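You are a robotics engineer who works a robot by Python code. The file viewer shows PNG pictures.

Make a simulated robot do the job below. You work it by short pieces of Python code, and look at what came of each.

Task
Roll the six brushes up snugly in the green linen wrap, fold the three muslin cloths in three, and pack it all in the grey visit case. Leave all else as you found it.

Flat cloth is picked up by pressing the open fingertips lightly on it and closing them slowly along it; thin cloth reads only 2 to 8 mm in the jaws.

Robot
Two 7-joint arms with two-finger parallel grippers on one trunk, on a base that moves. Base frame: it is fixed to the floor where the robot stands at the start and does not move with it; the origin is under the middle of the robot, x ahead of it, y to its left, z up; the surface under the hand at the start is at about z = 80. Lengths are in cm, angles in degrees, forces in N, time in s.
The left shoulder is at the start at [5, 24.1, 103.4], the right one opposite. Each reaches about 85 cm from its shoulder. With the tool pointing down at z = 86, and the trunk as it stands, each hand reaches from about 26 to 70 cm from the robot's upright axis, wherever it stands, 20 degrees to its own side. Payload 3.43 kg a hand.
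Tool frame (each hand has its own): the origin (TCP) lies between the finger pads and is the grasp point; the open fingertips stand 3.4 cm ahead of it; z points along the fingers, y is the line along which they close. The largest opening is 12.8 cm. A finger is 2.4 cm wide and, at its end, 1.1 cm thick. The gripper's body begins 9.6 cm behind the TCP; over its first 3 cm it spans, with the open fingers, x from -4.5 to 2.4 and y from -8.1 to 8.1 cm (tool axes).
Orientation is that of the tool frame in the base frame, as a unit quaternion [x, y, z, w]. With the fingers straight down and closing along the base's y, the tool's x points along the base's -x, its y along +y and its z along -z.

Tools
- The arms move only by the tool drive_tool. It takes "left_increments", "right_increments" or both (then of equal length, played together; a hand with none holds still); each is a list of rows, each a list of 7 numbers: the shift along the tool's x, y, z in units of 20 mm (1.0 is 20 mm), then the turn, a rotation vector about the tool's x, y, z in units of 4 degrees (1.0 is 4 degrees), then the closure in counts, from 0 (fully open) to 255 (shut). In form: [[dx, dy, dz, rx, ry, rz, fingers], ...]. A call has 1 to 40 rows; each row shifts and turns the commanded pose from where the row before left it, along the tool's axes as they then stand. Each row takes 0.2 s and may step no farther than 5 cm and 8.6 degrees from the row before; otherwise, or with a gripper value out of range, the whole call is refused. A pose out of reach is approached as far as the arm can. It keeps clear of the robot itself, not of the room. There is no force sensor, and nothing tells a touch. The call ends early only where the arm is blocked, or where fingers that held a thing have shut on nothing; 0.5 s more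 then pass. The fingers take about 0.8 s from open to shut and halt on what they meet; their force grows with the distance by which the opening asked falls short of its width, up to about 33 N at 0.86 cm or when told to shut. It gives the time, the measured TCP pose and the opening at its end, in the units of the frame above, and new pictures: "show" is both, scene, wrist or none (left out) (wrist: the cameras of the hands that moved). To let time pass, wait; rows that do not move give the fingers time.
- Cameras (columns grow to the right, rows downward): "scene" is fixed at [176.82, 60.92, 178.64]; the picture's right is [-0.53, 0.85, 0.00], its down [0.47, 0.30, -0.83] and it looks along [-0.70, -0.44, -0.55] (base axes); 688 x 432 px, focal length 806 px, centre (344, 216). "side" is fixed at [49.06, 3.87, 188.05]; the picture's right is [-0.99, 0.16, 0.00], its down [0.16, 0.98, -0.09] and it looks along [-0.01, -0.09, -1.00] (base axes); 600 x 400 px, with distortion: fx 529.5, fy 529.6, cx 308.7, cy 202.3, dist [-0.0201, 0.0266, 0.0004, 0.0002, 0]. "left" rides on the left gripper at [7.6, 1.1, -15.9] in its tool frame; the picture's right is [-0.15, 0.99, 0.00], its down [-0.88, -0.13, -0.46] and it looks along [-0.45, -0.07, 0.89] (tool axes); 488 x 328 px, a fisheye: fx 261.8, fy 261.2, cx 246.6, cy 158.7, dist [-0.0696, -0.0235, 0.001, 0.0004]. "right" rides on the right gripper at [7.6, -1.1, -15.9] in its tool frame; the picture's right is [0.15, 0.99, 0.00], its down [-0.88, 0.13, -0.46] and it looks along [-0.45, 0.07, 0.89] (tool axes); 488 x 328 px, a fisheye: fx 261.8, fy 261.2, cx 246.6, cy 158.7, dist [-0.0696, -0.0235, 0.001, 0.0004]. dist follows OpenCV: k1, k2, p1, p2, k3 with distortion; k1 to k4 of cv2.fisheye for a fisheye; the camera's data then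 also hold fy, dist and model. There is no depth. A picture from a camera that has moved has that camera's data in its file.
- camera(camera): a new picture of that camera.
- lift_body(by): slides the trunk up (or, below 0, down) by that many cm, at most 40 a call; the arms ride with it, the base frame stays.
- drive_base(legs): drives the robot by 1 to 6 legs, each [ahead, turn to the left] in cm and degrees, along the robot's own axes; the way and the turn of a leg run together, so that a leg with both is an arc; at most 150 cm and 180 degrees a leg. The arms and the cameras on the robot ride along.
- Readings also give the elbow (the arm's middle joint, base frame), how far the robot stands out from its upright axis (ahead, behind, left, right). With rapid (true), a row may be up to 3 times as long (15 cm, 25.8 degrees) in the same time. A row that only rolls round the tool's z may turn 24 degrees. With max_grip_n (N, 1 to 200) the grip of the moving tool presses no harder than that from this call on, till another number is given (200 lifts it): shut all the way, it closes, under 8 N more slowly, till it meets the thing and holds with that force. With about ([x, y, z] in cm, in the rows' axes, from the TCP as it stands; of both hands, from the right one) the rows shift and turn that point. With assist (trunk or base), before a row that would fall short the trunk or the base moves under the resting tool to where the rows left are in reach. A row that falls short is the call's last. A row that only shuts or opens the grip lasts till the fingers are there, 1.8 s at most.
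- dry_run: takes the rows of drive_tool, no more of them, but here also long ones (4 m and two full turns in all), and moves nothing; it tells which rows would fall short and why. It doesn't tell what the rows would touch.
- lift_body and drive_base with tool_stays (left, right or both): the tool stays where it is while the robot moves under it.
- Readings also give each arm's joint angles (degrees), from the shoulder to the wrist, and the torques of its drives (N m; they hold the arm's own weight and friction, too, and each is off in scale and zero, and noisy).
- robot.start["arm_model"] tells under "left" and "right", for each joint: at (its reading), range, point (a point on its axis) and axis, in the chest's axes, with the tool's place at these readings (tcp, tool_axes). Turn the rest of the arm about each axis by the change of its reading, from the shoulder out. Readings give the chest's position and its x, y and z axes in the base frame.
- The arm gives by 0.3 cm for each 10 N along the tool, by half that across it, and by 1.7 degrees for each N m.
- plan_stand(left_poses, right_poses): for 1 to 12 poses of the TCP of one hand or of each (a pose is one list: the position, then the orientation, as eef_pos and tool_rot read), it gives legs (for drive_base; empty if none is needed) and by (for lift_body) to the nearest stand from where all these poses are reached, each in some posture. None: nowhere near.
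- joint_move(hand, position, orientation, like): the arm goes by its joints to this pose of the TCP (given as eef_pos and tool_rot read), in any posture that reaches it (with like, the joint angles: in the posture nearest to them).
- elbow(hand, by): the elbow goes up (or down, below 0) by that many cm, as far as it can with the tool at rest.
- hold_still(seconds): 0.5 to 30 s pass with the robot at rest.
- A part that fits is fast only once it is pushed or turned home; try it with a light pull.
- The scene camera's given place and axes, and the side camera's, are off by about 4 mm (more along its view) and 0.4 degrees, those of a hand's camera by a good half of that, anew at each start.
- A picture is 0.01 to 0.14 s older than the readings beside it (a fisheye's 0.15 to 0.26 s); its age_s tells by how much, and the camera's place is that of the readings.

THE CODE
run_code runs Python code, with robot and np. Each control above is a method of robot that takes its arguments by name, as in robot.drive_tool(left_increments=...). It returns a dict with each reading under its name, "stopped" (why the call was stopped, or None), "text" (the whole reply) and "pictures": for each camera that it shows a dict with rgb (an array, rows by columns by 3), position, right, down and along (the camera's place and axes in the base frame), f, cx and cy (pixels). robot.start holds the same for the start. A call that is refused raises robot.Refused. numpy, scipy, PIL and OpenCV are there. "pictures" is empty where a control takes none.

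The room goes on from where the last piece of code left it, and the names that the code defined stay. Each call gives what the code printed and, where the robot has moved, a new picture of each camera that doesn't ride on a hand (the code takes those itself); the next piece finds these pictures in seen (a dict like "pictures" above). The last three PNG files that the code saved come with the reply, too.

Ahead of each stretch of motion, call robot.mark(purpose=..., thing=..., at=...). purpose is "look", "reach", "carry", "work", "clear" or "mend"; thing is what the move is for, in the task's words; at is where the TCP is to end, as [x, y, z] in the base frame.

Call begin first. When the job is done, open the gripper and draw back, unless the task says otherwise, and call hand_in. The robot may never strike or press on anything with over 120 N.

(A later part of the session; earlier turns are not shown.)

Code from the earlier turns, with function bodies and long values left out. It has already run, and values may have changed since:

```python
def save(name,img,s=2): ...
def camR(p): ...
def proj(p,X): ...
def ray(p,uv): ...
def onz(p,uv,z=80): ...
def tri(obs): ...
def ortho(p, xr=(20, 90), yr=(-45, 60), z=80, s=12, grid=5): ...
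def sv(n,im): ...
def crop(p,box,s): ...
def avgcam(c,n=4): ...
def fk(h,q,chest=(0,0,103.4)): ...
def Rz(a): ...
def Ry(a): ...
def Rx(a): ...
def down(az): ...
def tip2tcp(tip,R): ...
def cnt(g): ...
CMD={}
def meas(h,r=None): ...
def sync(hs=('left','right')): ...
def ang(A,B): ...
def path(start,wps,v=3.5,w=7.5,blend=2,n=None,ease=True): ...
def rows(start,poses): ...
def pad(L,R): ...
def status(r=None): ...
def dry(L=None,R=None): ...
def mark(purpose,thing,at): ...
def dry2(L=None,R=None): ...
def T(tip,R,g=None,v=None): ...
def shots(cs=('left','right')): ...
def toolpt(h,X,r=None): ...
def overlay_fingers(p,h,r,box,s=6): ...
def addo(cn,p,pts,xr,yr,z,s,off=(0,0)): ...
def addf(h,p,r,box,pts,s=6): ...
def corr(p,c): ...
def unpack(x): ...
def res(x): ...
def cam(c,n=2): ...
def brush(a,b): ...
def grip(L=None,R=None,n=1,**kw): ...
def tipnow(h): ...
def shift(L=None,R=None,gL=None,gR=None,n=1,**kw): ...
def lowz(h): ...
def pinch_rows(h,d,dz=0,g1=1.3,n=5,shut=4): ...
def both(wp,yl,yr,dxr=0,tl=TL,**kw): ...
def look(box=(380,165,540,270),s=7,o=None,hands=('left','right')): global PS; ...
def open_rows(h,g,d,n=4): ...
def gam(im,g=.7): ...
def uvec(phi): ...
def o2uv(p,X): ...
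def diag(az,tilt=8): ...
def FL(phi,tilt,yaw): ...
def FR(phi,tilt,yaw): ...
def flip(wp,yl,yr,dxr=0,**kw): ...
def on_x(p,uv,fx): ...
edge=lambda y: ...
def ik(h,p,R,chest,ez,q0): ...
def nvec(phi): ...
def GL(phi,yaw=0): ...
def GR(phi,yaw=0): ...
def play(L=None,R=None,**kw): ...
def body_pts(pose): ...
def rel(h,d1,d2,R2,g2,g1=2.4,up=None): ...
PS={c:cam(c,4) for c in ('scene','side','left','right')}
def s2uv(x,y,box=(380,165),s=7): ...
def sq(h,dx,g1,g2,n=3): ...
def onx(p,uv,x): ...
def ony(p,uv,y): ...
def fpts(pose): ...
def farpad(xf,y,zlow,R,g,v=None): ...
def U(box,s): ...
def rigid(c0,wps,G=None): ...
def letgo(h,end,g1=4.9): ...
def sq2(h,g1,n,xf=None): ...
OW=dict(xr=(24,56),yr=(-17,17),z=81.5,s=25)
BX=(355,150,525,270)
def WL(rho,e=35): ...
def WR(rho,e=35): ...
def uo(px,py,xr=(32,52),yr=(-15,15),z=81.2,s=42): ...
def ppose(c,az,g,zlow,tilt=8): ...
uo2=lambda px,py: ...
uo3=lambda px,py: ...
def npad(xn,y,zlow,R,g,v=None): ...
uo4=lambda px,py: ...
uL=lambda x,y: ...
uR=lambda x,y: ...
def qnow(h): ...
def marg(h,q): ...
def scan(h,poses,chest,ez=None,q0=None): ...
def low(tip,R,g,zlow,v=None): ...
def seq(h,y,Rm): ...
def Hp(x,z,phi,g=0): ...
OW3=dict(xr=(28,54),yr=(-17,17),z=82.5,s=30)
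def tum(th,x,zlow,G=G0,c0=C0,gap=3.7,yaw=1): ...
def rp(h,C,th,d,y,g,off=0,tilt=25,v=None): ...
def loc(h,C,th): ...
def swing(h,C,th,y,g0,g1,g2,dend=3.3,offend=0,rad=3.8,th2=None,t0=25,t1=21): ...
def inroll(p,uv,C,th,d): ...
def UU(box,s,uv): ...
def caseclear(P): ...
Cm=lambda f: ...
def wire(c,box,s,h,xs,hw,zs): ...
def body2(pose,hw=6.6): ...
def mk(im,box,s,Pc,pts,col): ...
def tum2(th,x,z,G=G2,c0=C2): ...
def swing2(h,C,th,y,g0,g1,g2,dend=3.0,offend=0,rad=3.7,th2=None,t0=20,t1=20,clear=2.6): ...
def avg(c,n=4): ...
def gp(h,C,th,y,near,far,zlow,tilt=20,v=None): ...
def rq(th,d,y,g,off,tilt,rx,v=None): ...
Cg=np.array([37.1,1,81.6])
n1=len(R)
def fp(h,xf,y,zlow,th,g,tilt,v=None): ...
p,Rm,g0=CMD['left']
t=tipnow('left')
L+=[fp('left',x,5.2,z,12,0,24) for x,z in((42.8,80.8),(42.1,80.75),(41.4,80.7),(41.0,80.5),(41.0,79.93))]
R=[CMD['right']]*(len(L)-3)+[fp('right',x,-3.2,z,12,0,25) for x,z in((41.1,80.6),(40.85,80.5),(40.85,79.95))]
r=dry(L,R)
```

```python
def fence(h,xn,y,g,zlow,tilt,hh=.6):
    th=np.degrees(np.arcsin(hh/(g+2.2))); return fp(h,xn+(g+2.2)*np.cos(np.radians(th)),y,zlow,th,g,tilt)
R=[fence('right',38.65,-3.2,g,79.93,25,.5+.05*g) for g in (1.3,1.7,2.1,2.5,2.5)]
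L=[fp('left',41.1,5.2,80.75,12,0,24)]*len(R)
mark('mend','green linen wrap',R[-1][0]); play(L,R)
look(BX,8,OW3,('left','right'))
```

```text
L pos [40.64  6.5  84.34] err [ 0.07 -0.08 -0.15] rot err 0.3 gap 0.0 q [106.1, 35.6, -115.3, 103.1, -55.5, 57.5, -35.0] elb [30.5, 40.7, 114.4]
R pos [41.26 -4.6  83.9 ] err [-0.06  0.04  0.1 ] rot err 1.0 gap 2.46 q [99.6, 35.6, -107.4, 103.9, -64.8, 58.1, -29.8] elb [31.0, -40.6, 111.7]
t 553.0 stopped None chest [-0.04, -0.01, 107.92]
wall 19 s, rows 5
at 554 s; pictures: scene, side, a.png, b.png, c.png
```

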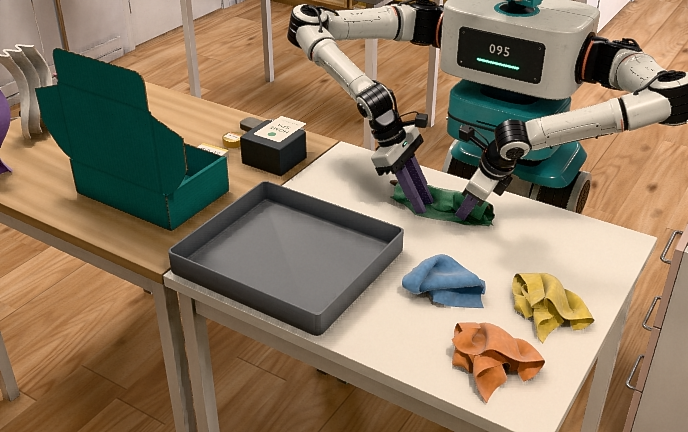

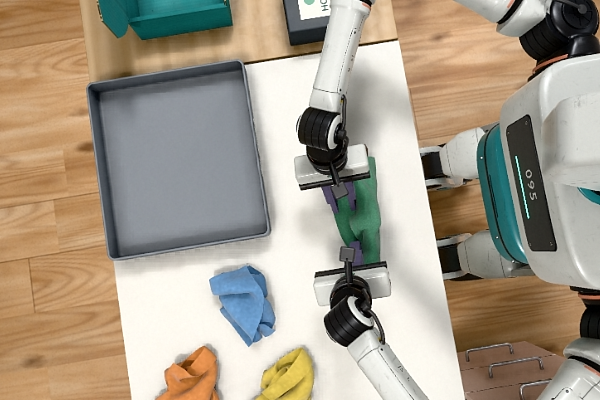

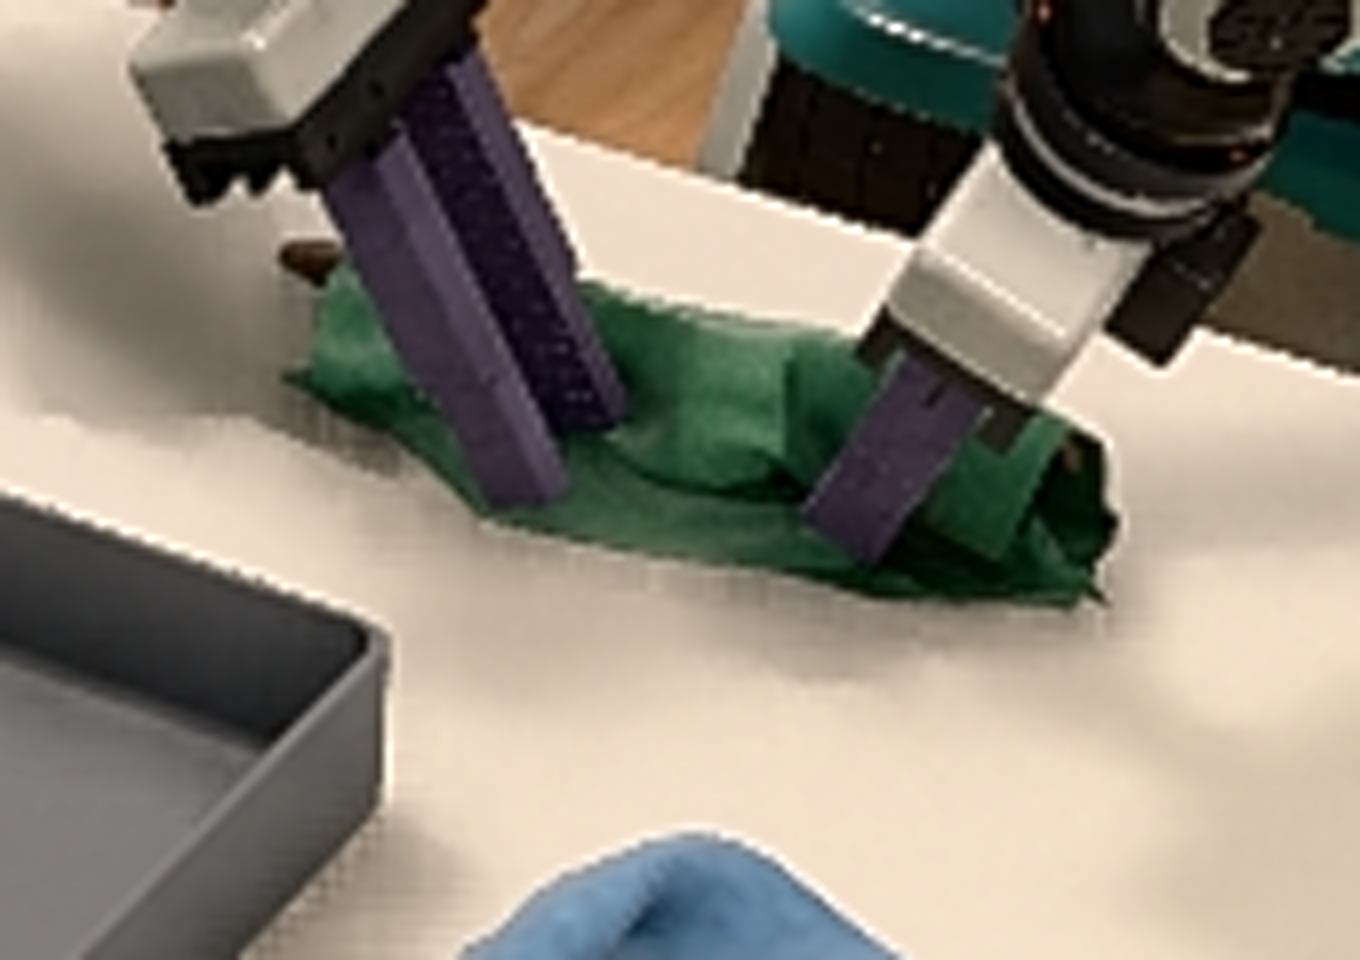

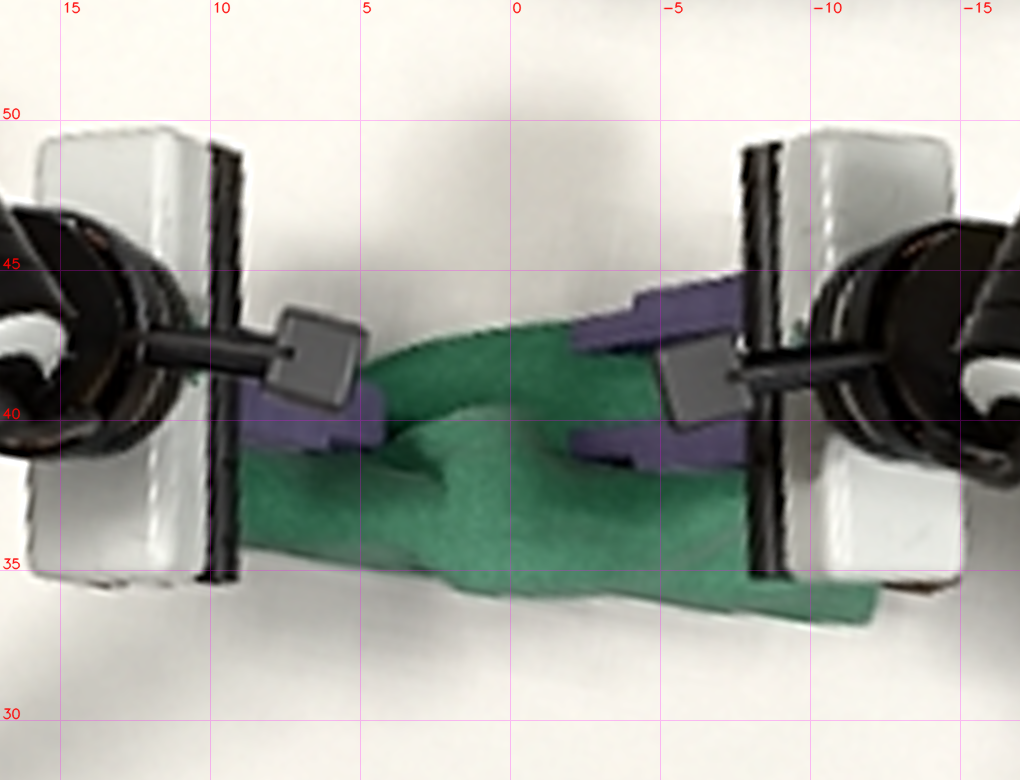

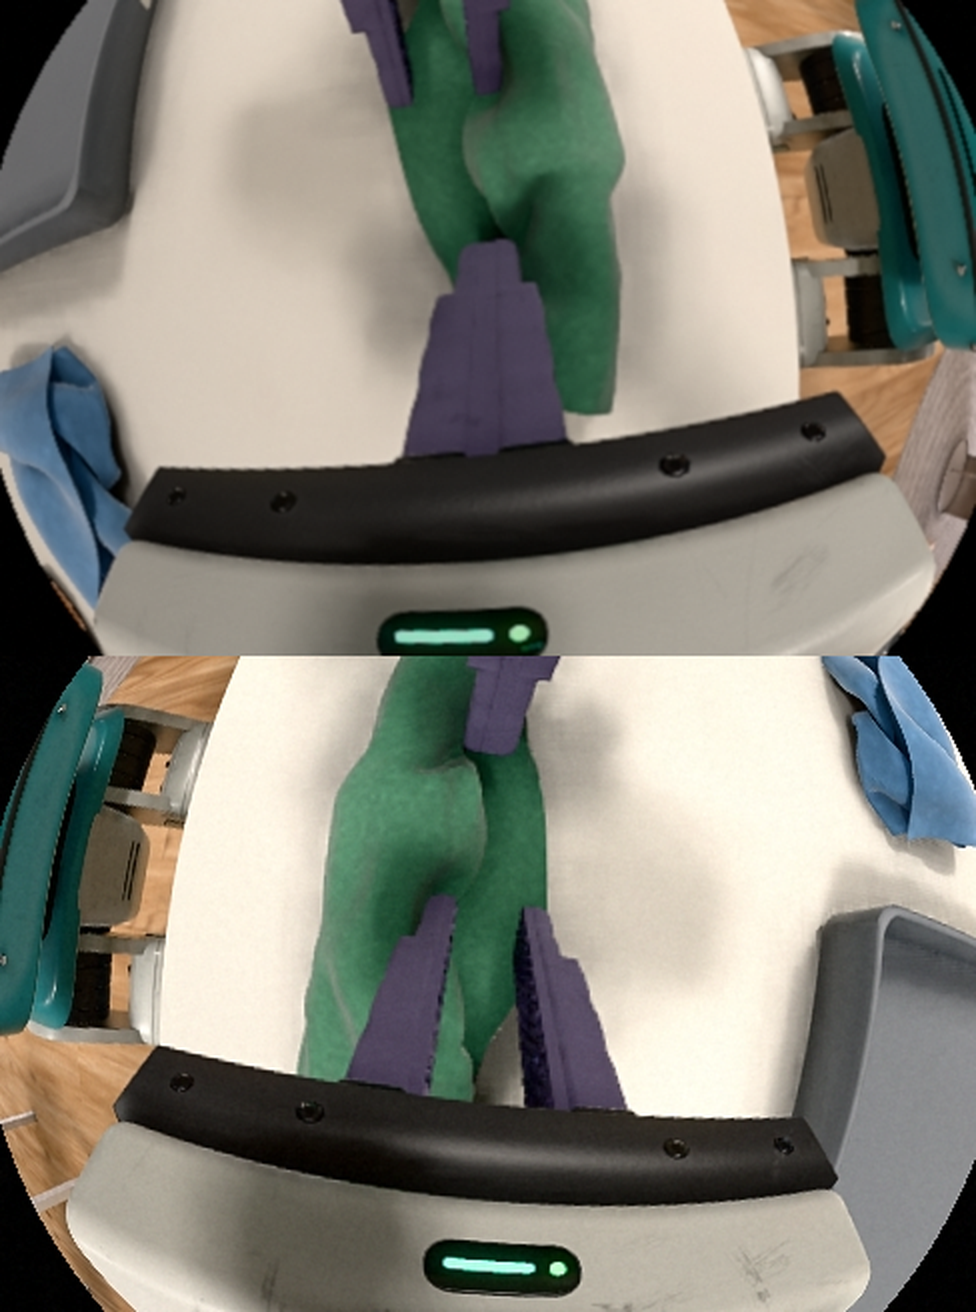

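```python
print(status())
look(BX,8,OW,['left','right'])
```

```text
L pos [40.64  6.5  84.34] err [ 0.07 -0.08 -0.15] rot err 0.3 gap 0.0 q [106.1, 35.6, -115.3, 103.1, -55.5, 57.5, -35.0] elb [30.5, 40.7, 114.4]
R pos [41.26 -4.6  83.9 ] err [-0.06  0.04  0.1 ] rot err 1.0 gap 2.46 q [99.6, 35.6, -107.4, 103.9, -64.8, 58.1, -29.8] elb [31.0, -40.6, 111.7]
t 553.0 stopped None chest [-0.04, -0.01, 107.92]
None
at 558 s; pictures: a.png, b.png, c.png
```

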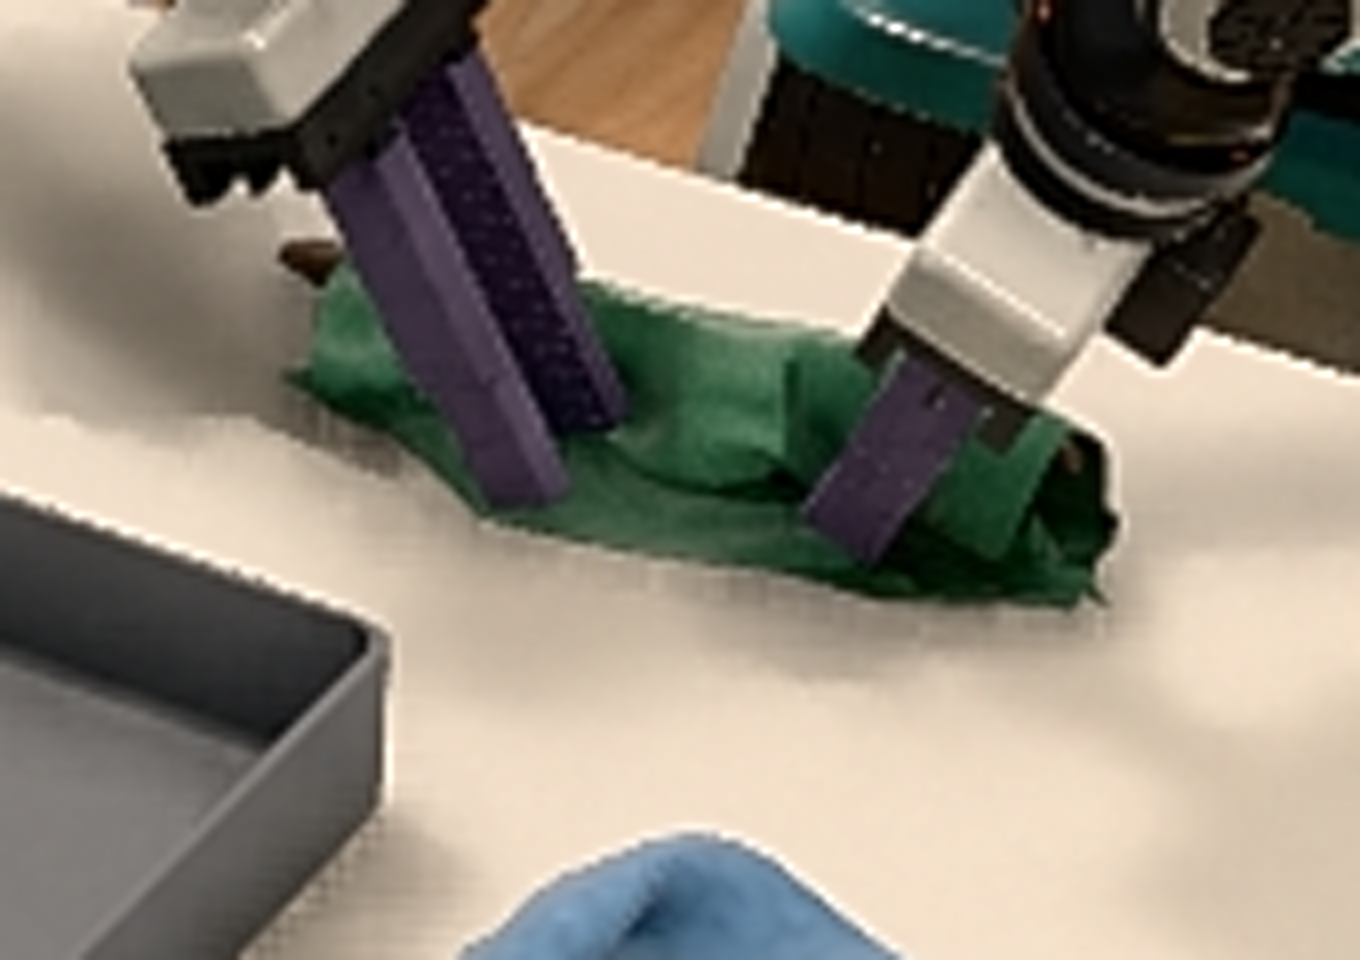

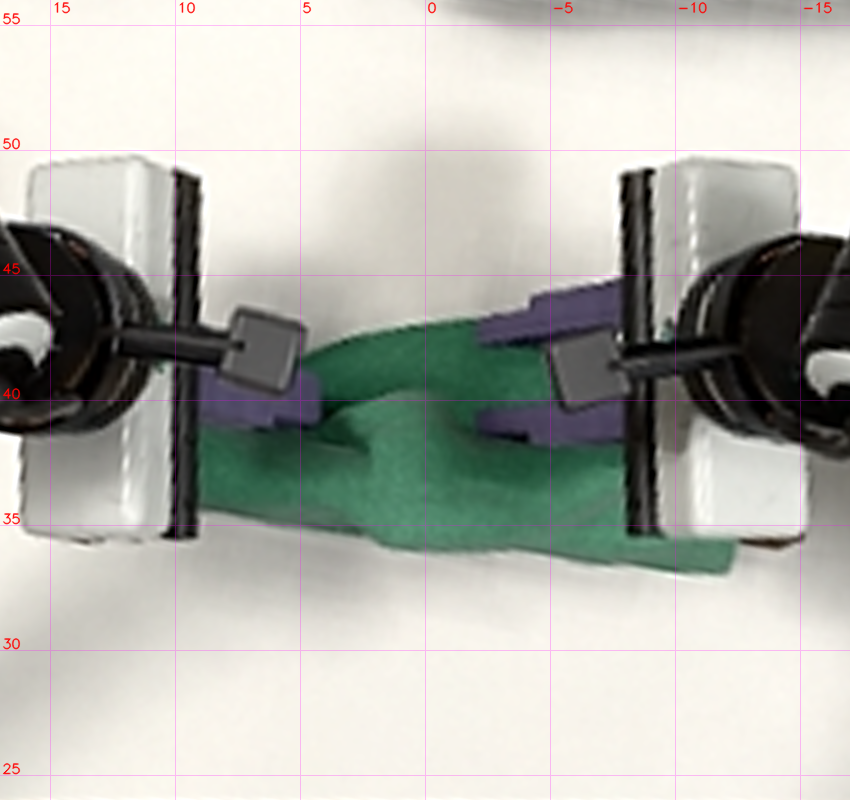

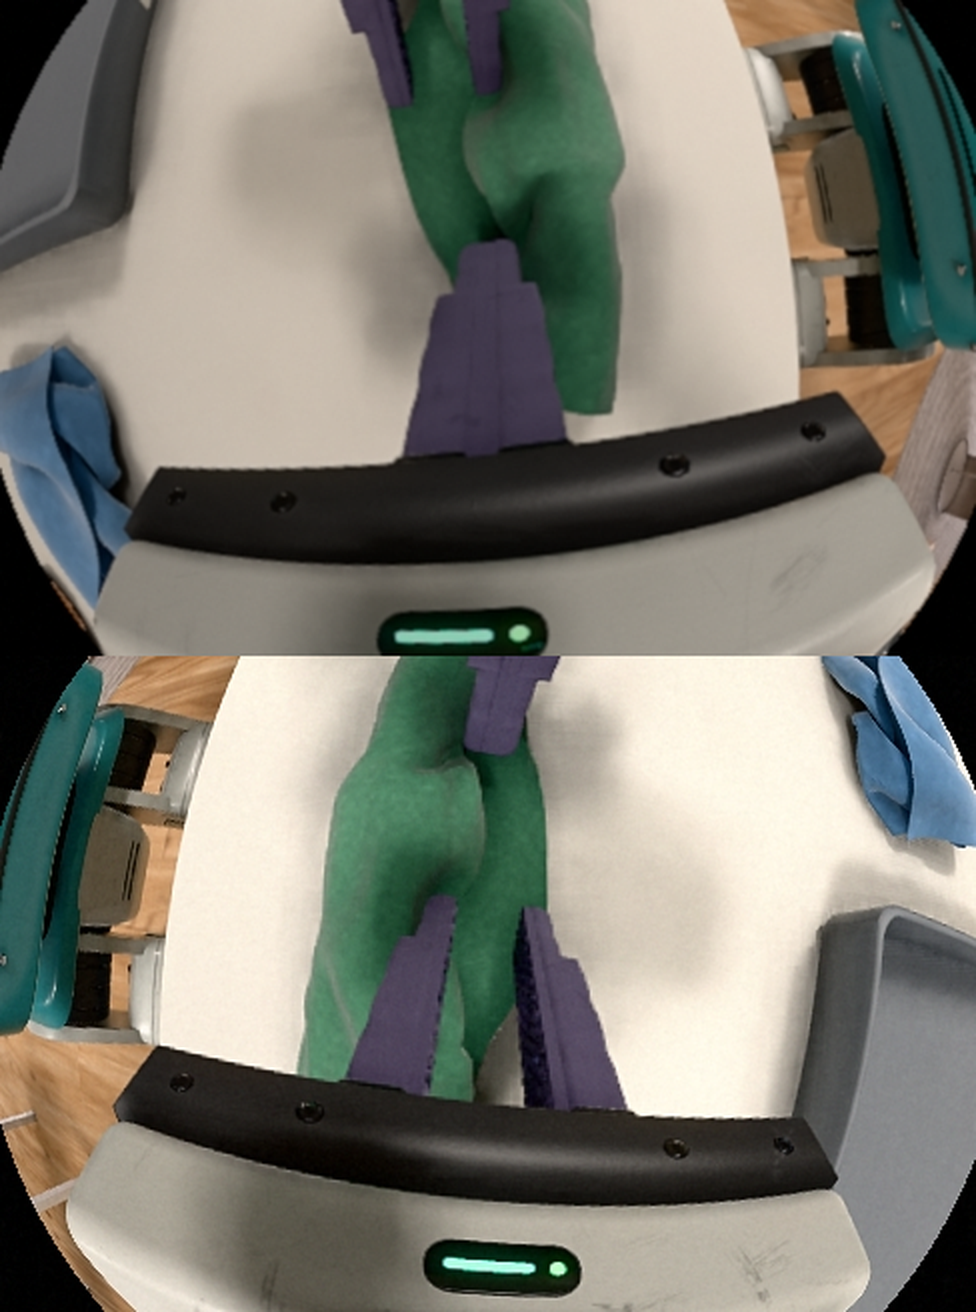

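```python
w1=[fp('left',40.85,5.2,79.93,12,0,24,1.0)]
L=path(CMD['left'],w1,blend=1)
print(len(L), dry(L,None)['text'][:200])
for g in (0,1.3,2.5,5,8,11):
    P=fence('left',38.65,5.2,g,79.93,24); q=fpts(P); print(g,P[0].round(2),q[:,0].min().round(2),q[:,0].max().round(2),q[:,2].min().round(2))
print(CMD['right'])
```

```text
2 rows; every row is in reach
2 every row is in reach
0 [40.42  6.58 83.69] 38.38 40.77 79.93
1.3 [40.82  6.58 83.77] 38.48 42.1 79.93
2.5 [41.31  6.58 83.79] 38.53 43.31 79.93
5 [42.46  6.58 83.81] 38.57 45.82 79.93
8 [43.9   6.58 83.82] 38.59 48.83 79.93
11 [45.36  6.58 83.82] 38.61 51.84 79.93
(array([41.32145713, -4.63690209, 83.79921775]), array([[ 5.61992369e-02,  9.91118893e-01, -1.20519653e-01],
       [ 9.06307787e-01, -2.01240755e-16,  4.22618262e-01],
       [ 4.18864944e-01, -1.32978723e-01, -8.98258770e-01]]), 2.5)
at 560 s; pictures: scene, side
```

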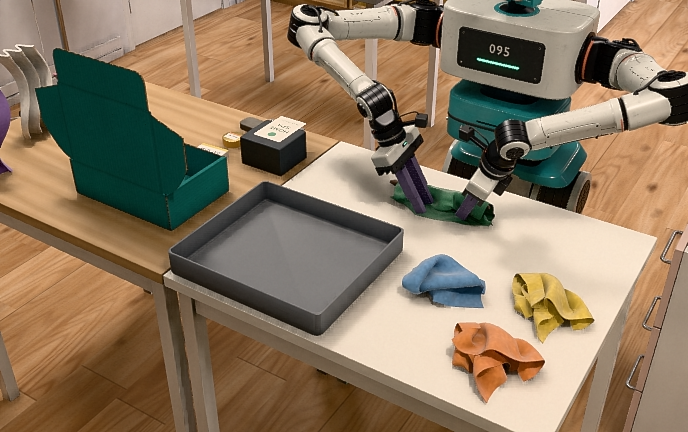

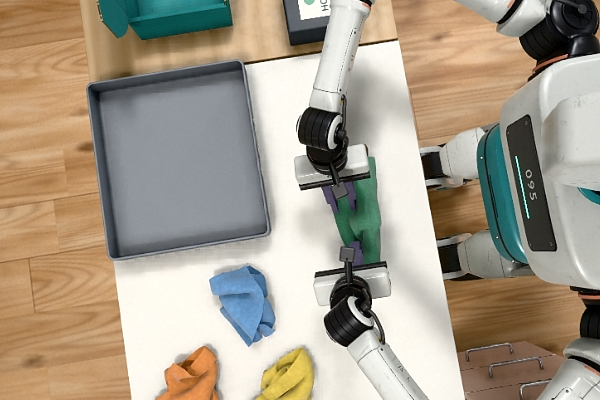

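```python
for uv in [(490,520),(600,545),(700,560),(800,577),(850,592),(900,598),(1000,600),(1075,605),(1100,595)]:
    print(uv, onz(PS['scene'],UU(BX,8,uv),80.15).round(2))
P=fp('left',40.85,5.2,79.93,12,0,24); q=fpts(P); print(q[np.argsort(q[:,2])[:4]].round(2))
P=CMD['right']; q=fpts(P); print(q[np.argsort(q[:,2])[:4]].round(2))
```

```text
(490, 520) [43.53 -3.76 80.15]
(600, 545) [43.02 -0.63 80.15]
(700, 560) [42.22  2.02 80.15]
(800, 577) [41.51  4.69 80.15]
(850, 592) [41.44  6.15 80.15]
(900, 598) [40.98  7.42 80.15]
(1000, 600) [39.62  9.75 80.15]
(1075, 605) [38.76 11.56 80.15]
(1100, 595) [37.95 11.94 80.15]
[[40.65  6.3  79.93]
 [39.57  6.3  80.16]
 [39.57  6.3  80.16]
 [38.5   6.3  80.39]]
[[43.17 -4.29 79.93]
 [42.08 -4.29 80.08]
 [39.61 -4.29 80.41]
 [38.52 -4.29 80.56]]
at 560 s; pictures: none, as the robot has not moved
```

```python
wl=[fp('left',40.85,5.2,79.93,12,0,24,1.0)]+[fence('left',38.65,5.2,g,79.93,24)+(0.5,) for g in (1.3,2.5,3.8,5,6.5)]
L=path(CMD['left'],wl,blend=1)
# right waits till the left has caught up
Rr=[]
for p in L:
    g=max(2.5,p[2]); Rr.append(fence('right',38.65,-3.2,g,79.93,25))
print([round(p[2],2) for p in L])
r=dry(L,Rr)
if 'every row' in r['text']:
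    mark('mend','green linen wrap',L[-1][0]); play(L,Rr)
look(BX,8,OW,['left','right'])
```

```text
[np.float64(0.01), np.float64(0.7), np.float64(1.87), np.float64(2.98), np.float64(4.02), np.float64(5.04), np.float64(6.03), np.float64(6.5)]
8 rows; every row is in reach
L pos [43.17  6.43 83.95] err [-0.   -0.15  0.13] rot err 0.2 gap 6.36 q [106.9, 35.6, -116.3, 104.1, -62.5, 52.4, -34.1] elb [30.4, 40.7, 114.7]
R pos [43.01 -4.6  83.86] err [-0.16  0.04  0.05] rot err 0.7 gap 6.45 q [99.8, 35.3, -107.5, 103.2, -67.9, 56.4, -30.0] elb [31.1, -40.5, 111.8]
t 565.5 stopped None chest [-0.07, 0.0, 107.91]
wall 55 s, rows 8
at 566 s; pictures: scene, side, a.png, b.png, c.png
```

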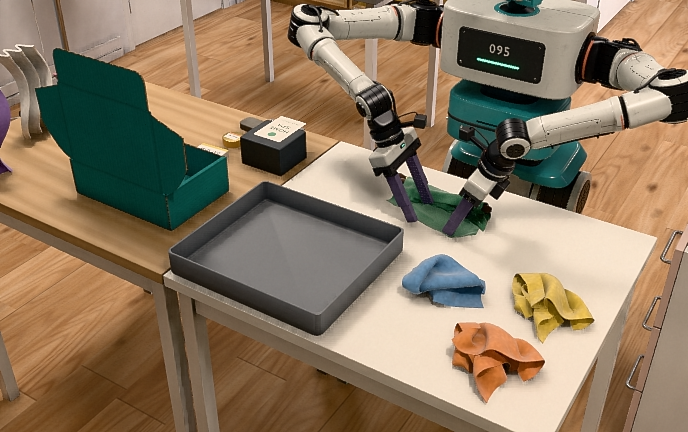

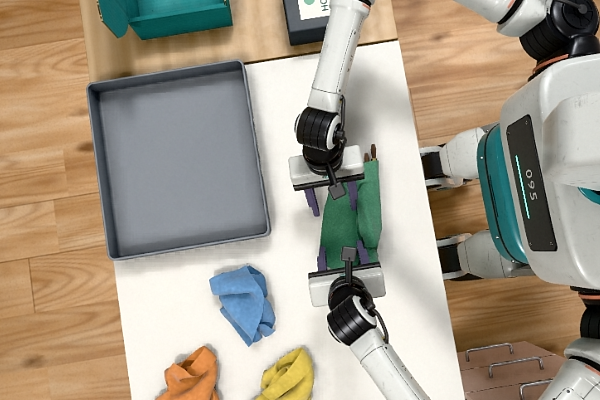

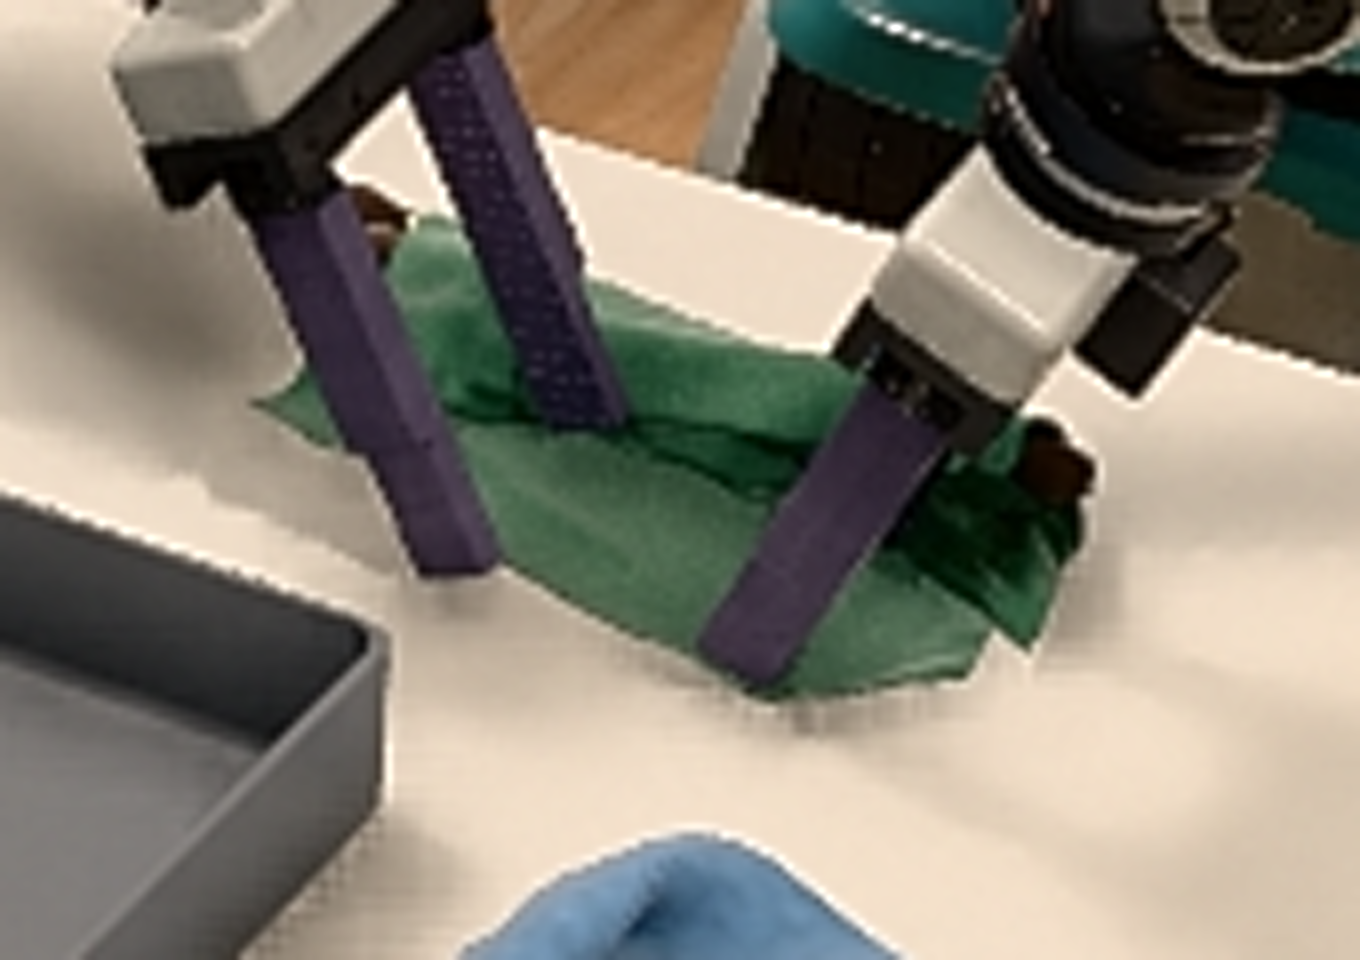

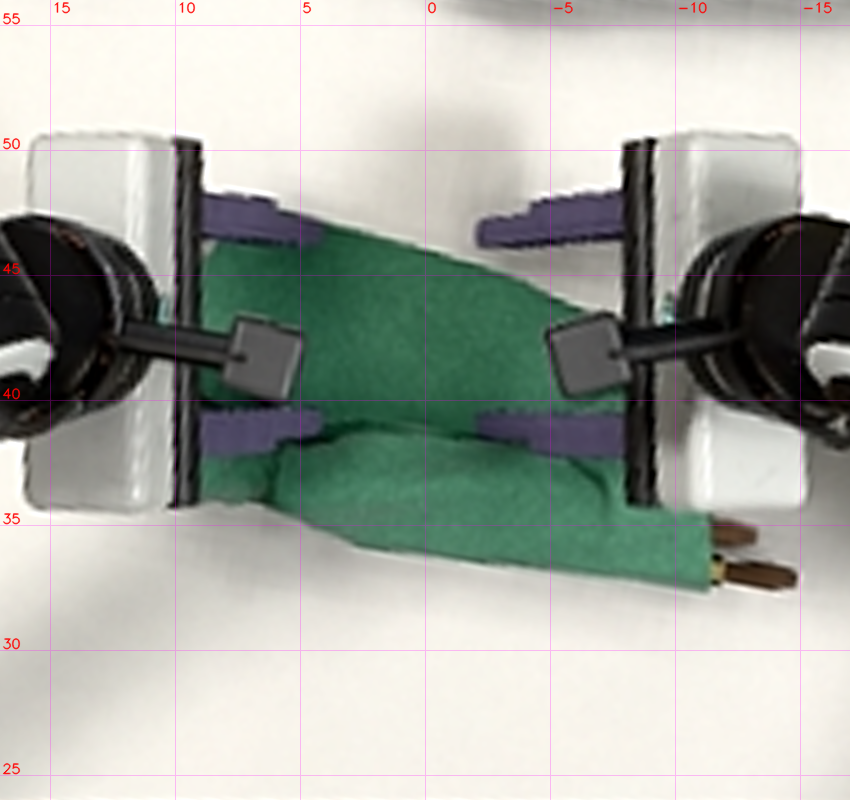

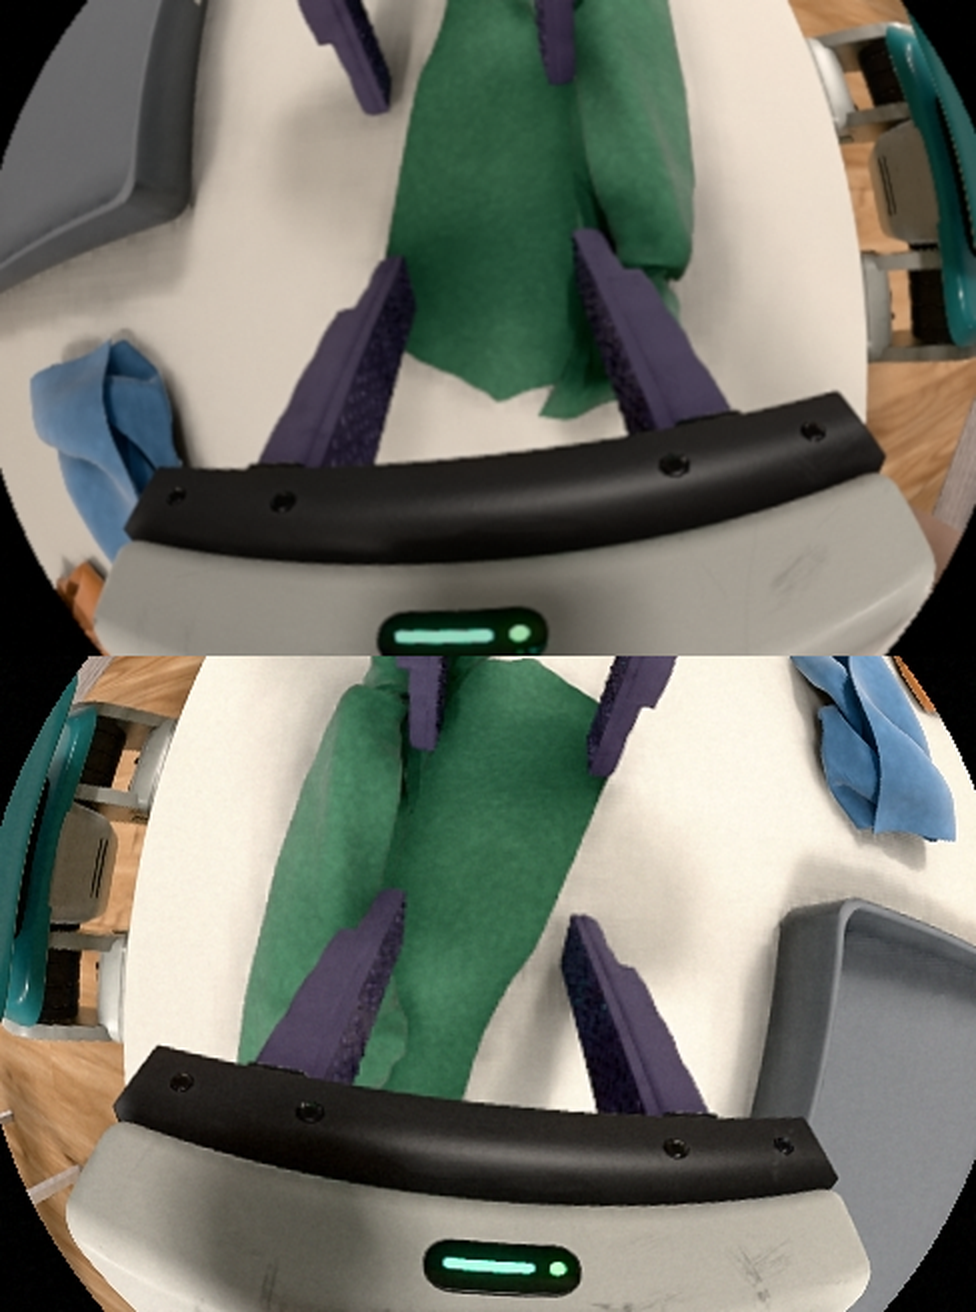

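```python
wr=[fence('right',38.65,-3.2,6.0,80.7,25)+(1.2,),fence('right',38.65,-3.2,2.0,80.7,25)+(1.0,),fence('right',38.65,-3.2,2.0,79.88,25)+(0.7,)]+[fence('right',38.65,-3.2,g,79.88,25)+(0.5,) for g in (2.02,3.5,5.4,7.9)]
Rr=path(CMD['right'],wr,blend=1)
Rr=Rr[:5]+[Rr[4]]*0+Rr[5:]
print([(round(p[2],2),round(fpts(p)[:,2].min(),2)) for p in Rr])
```

```text
[(np.float64(6.06), np.float64(80.43)), (np.float64(4.27), np.float64(80.66)), (np.float64(2.36), np.float64(80.62)), (np.float64(2.0), np.float64(80.09)), (np.float64(2.29), np.float64(79.88)), (np.float64(3.33), np.float64(79.87)), (np.float64(4.39), np.float64(79.87)), (np.float64(5.42), np.float64(79.88)), (np.float64(6.43), np.float64(79.87)), (np.float64(7.43), np.float64(79.88)), (np.float64(7.9), np.float64(79.88))]
at 566 s; pictures: none, as the robot has not moved
```

```python
R1=path(CMD['right'],[fence('right',38.65,-3.2,6.0,80.7,25)+(1.2,),fence('right',38.65,-3.2,2.0,80.7,25)+(1.0,)],blend=1)
mark('mend','green linen wrap',R1[-1][0]); play(None,R1,quiet=True)
R2=path(CMD['right'],[fence('right',38.65,-3.2,2.0,79.88,25)+(0.7,)],blend=1)
R2+= [fence('right',38.65,-3.2,g,79.88,25) for g in (2.0,2.7,3.7,4.7,5.6,6.5,7.3,7.9)]
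L2=[CMD['left']]*(len(R2)-3)+[fence('left',38.65,5.2,g,79.93,24) for g in (7.4,8.2,8.9)]
r=dry(L2,R2)
if 'every row' in r['text']:
    mark('mend','green linen wrap',R2[-1][0]); play(L2,R2)
look(BX,8,OW,['left','right'])
```

```text
11 rows; every row is in reach
L pos [44.32  6.43 83.93] err [-0.01 -0.15  0.11] rot err 0.3 gap 8.86 q [106.7, 35.1, -116.0, 102.5, -62.9, 52.3, -34.7] elb [30.5, 40.5, 114.6]
R pos [43.75 -4.53 83.92] err [-0.09  0.11  0.16] rot err 0.3 gap 7.9 q [100.3, 34.9, -108.0, 102.2, -67.8, 55.9, -30.7] elb [31.2, -40.3, 112.0]
t 569.5 stopped None chest [-0.07, -0.0, 107.84]
wall 37 s, rows 11
at 570 s; pictures: scene, side, a.png, b.png, c.png
```

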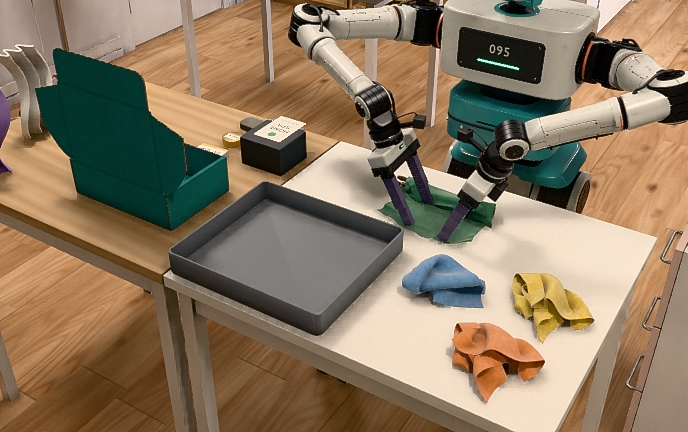

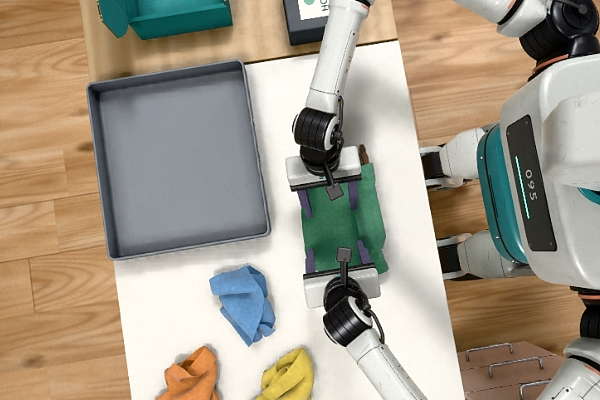

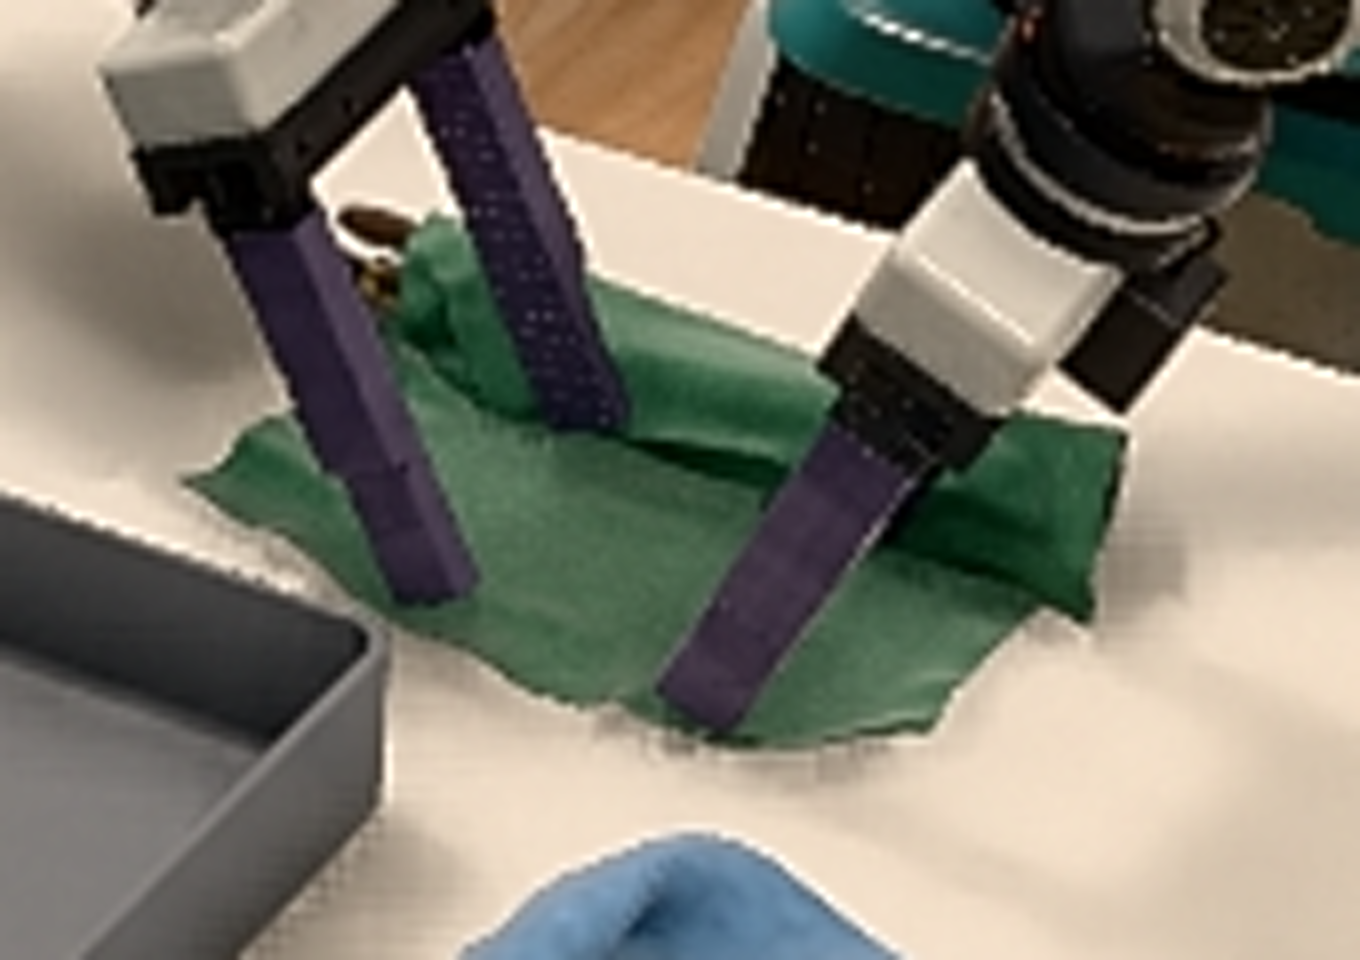

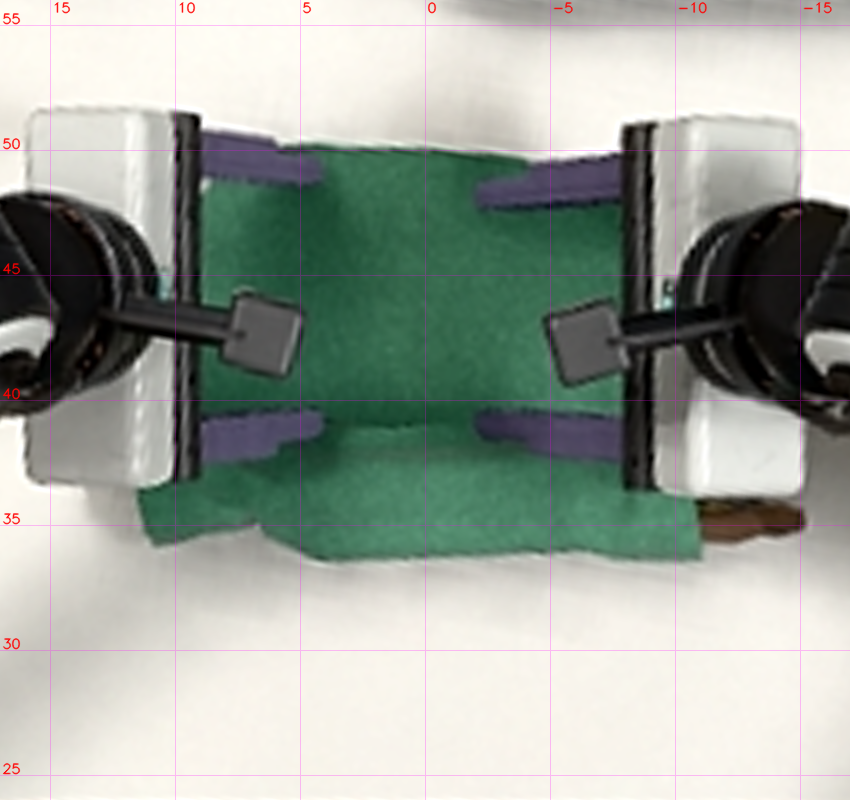

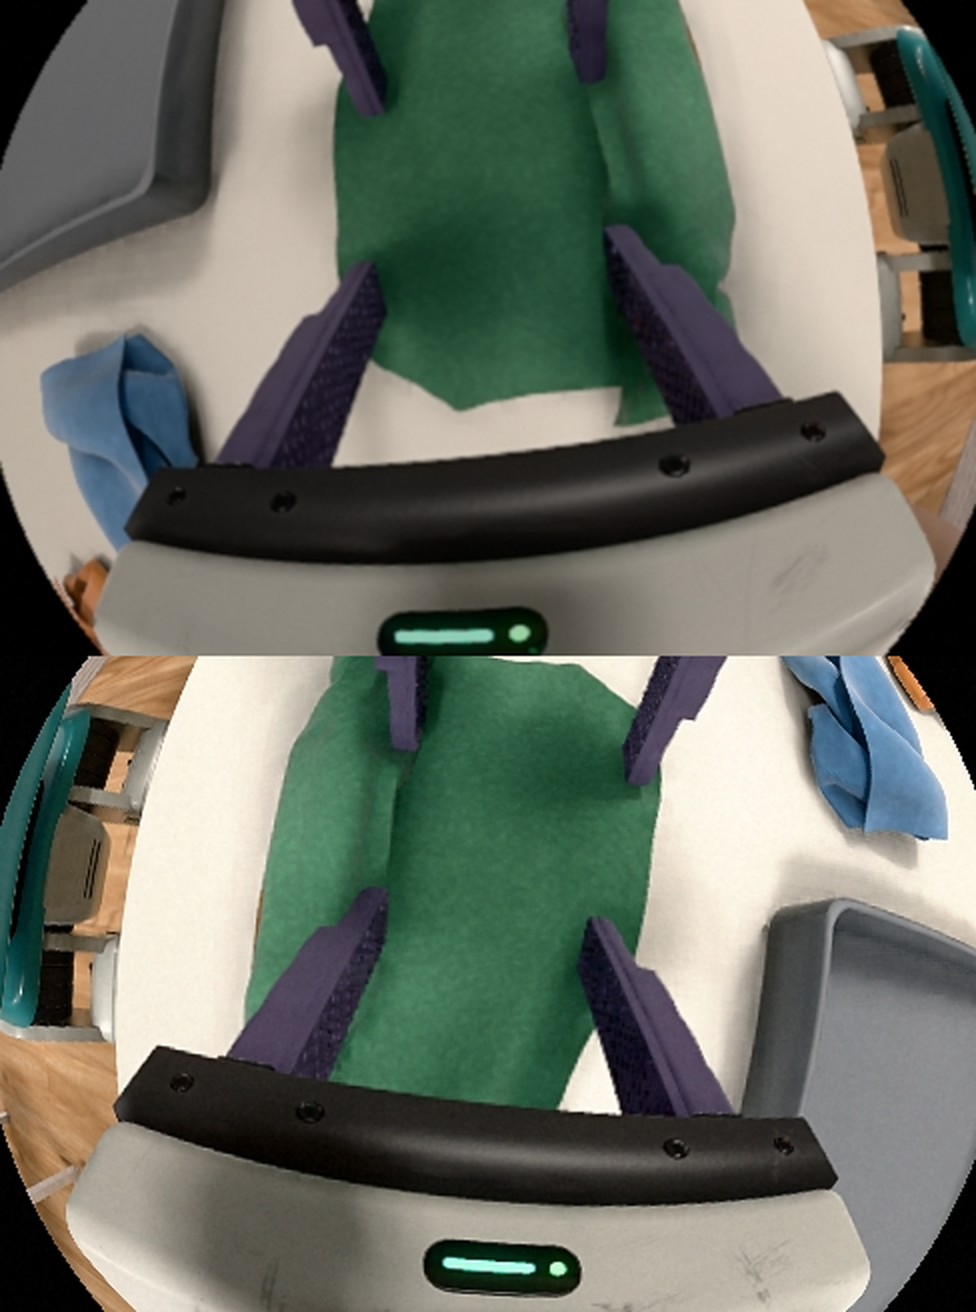

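```python
ds=(0.6,1.4,2.2,2.9,3.3)
L2=[fence('left',38.65,5.2,8.9+d,79.93,24) for d in ds]
R2=[fence('right',38.65,-3.2,7.9+d*3.6/3.3,79.88,25) for d in ds]
r=dry(L2,R2)
if 'every row' in r['text']:
    mark('mend','green linen wrap',R2[-1][0]); play(L2,R2)
look(BX,8,OW,['left','right'])
```

```text
5 rows; every row is in reach
L pos [45.92  6.45 83.92] err [-0.03 -0.13  0.1 ] rot err 0.4 gap 12.18 q [107.0, 33.7, -117.0, 99.1, -61.0, 52.0, -38.0] elb [30.9, 39.79, 114.7]
R pos [45.43 -4.61 83.86] err [-0.18  0.03  0.09] rot err 0.4 gap 11.45 q [99.7, 33.8, -107.5, 98.7, -67.4, 56.6, -33.0] elb [31.5, -39.8, 111.7]
t 571.0 stopped None chest [-0.1, -0.02, 107.78]
wall 20 s, rows 5
at 572 s; pictures: scene, side, a.png, b.png, c.png
```

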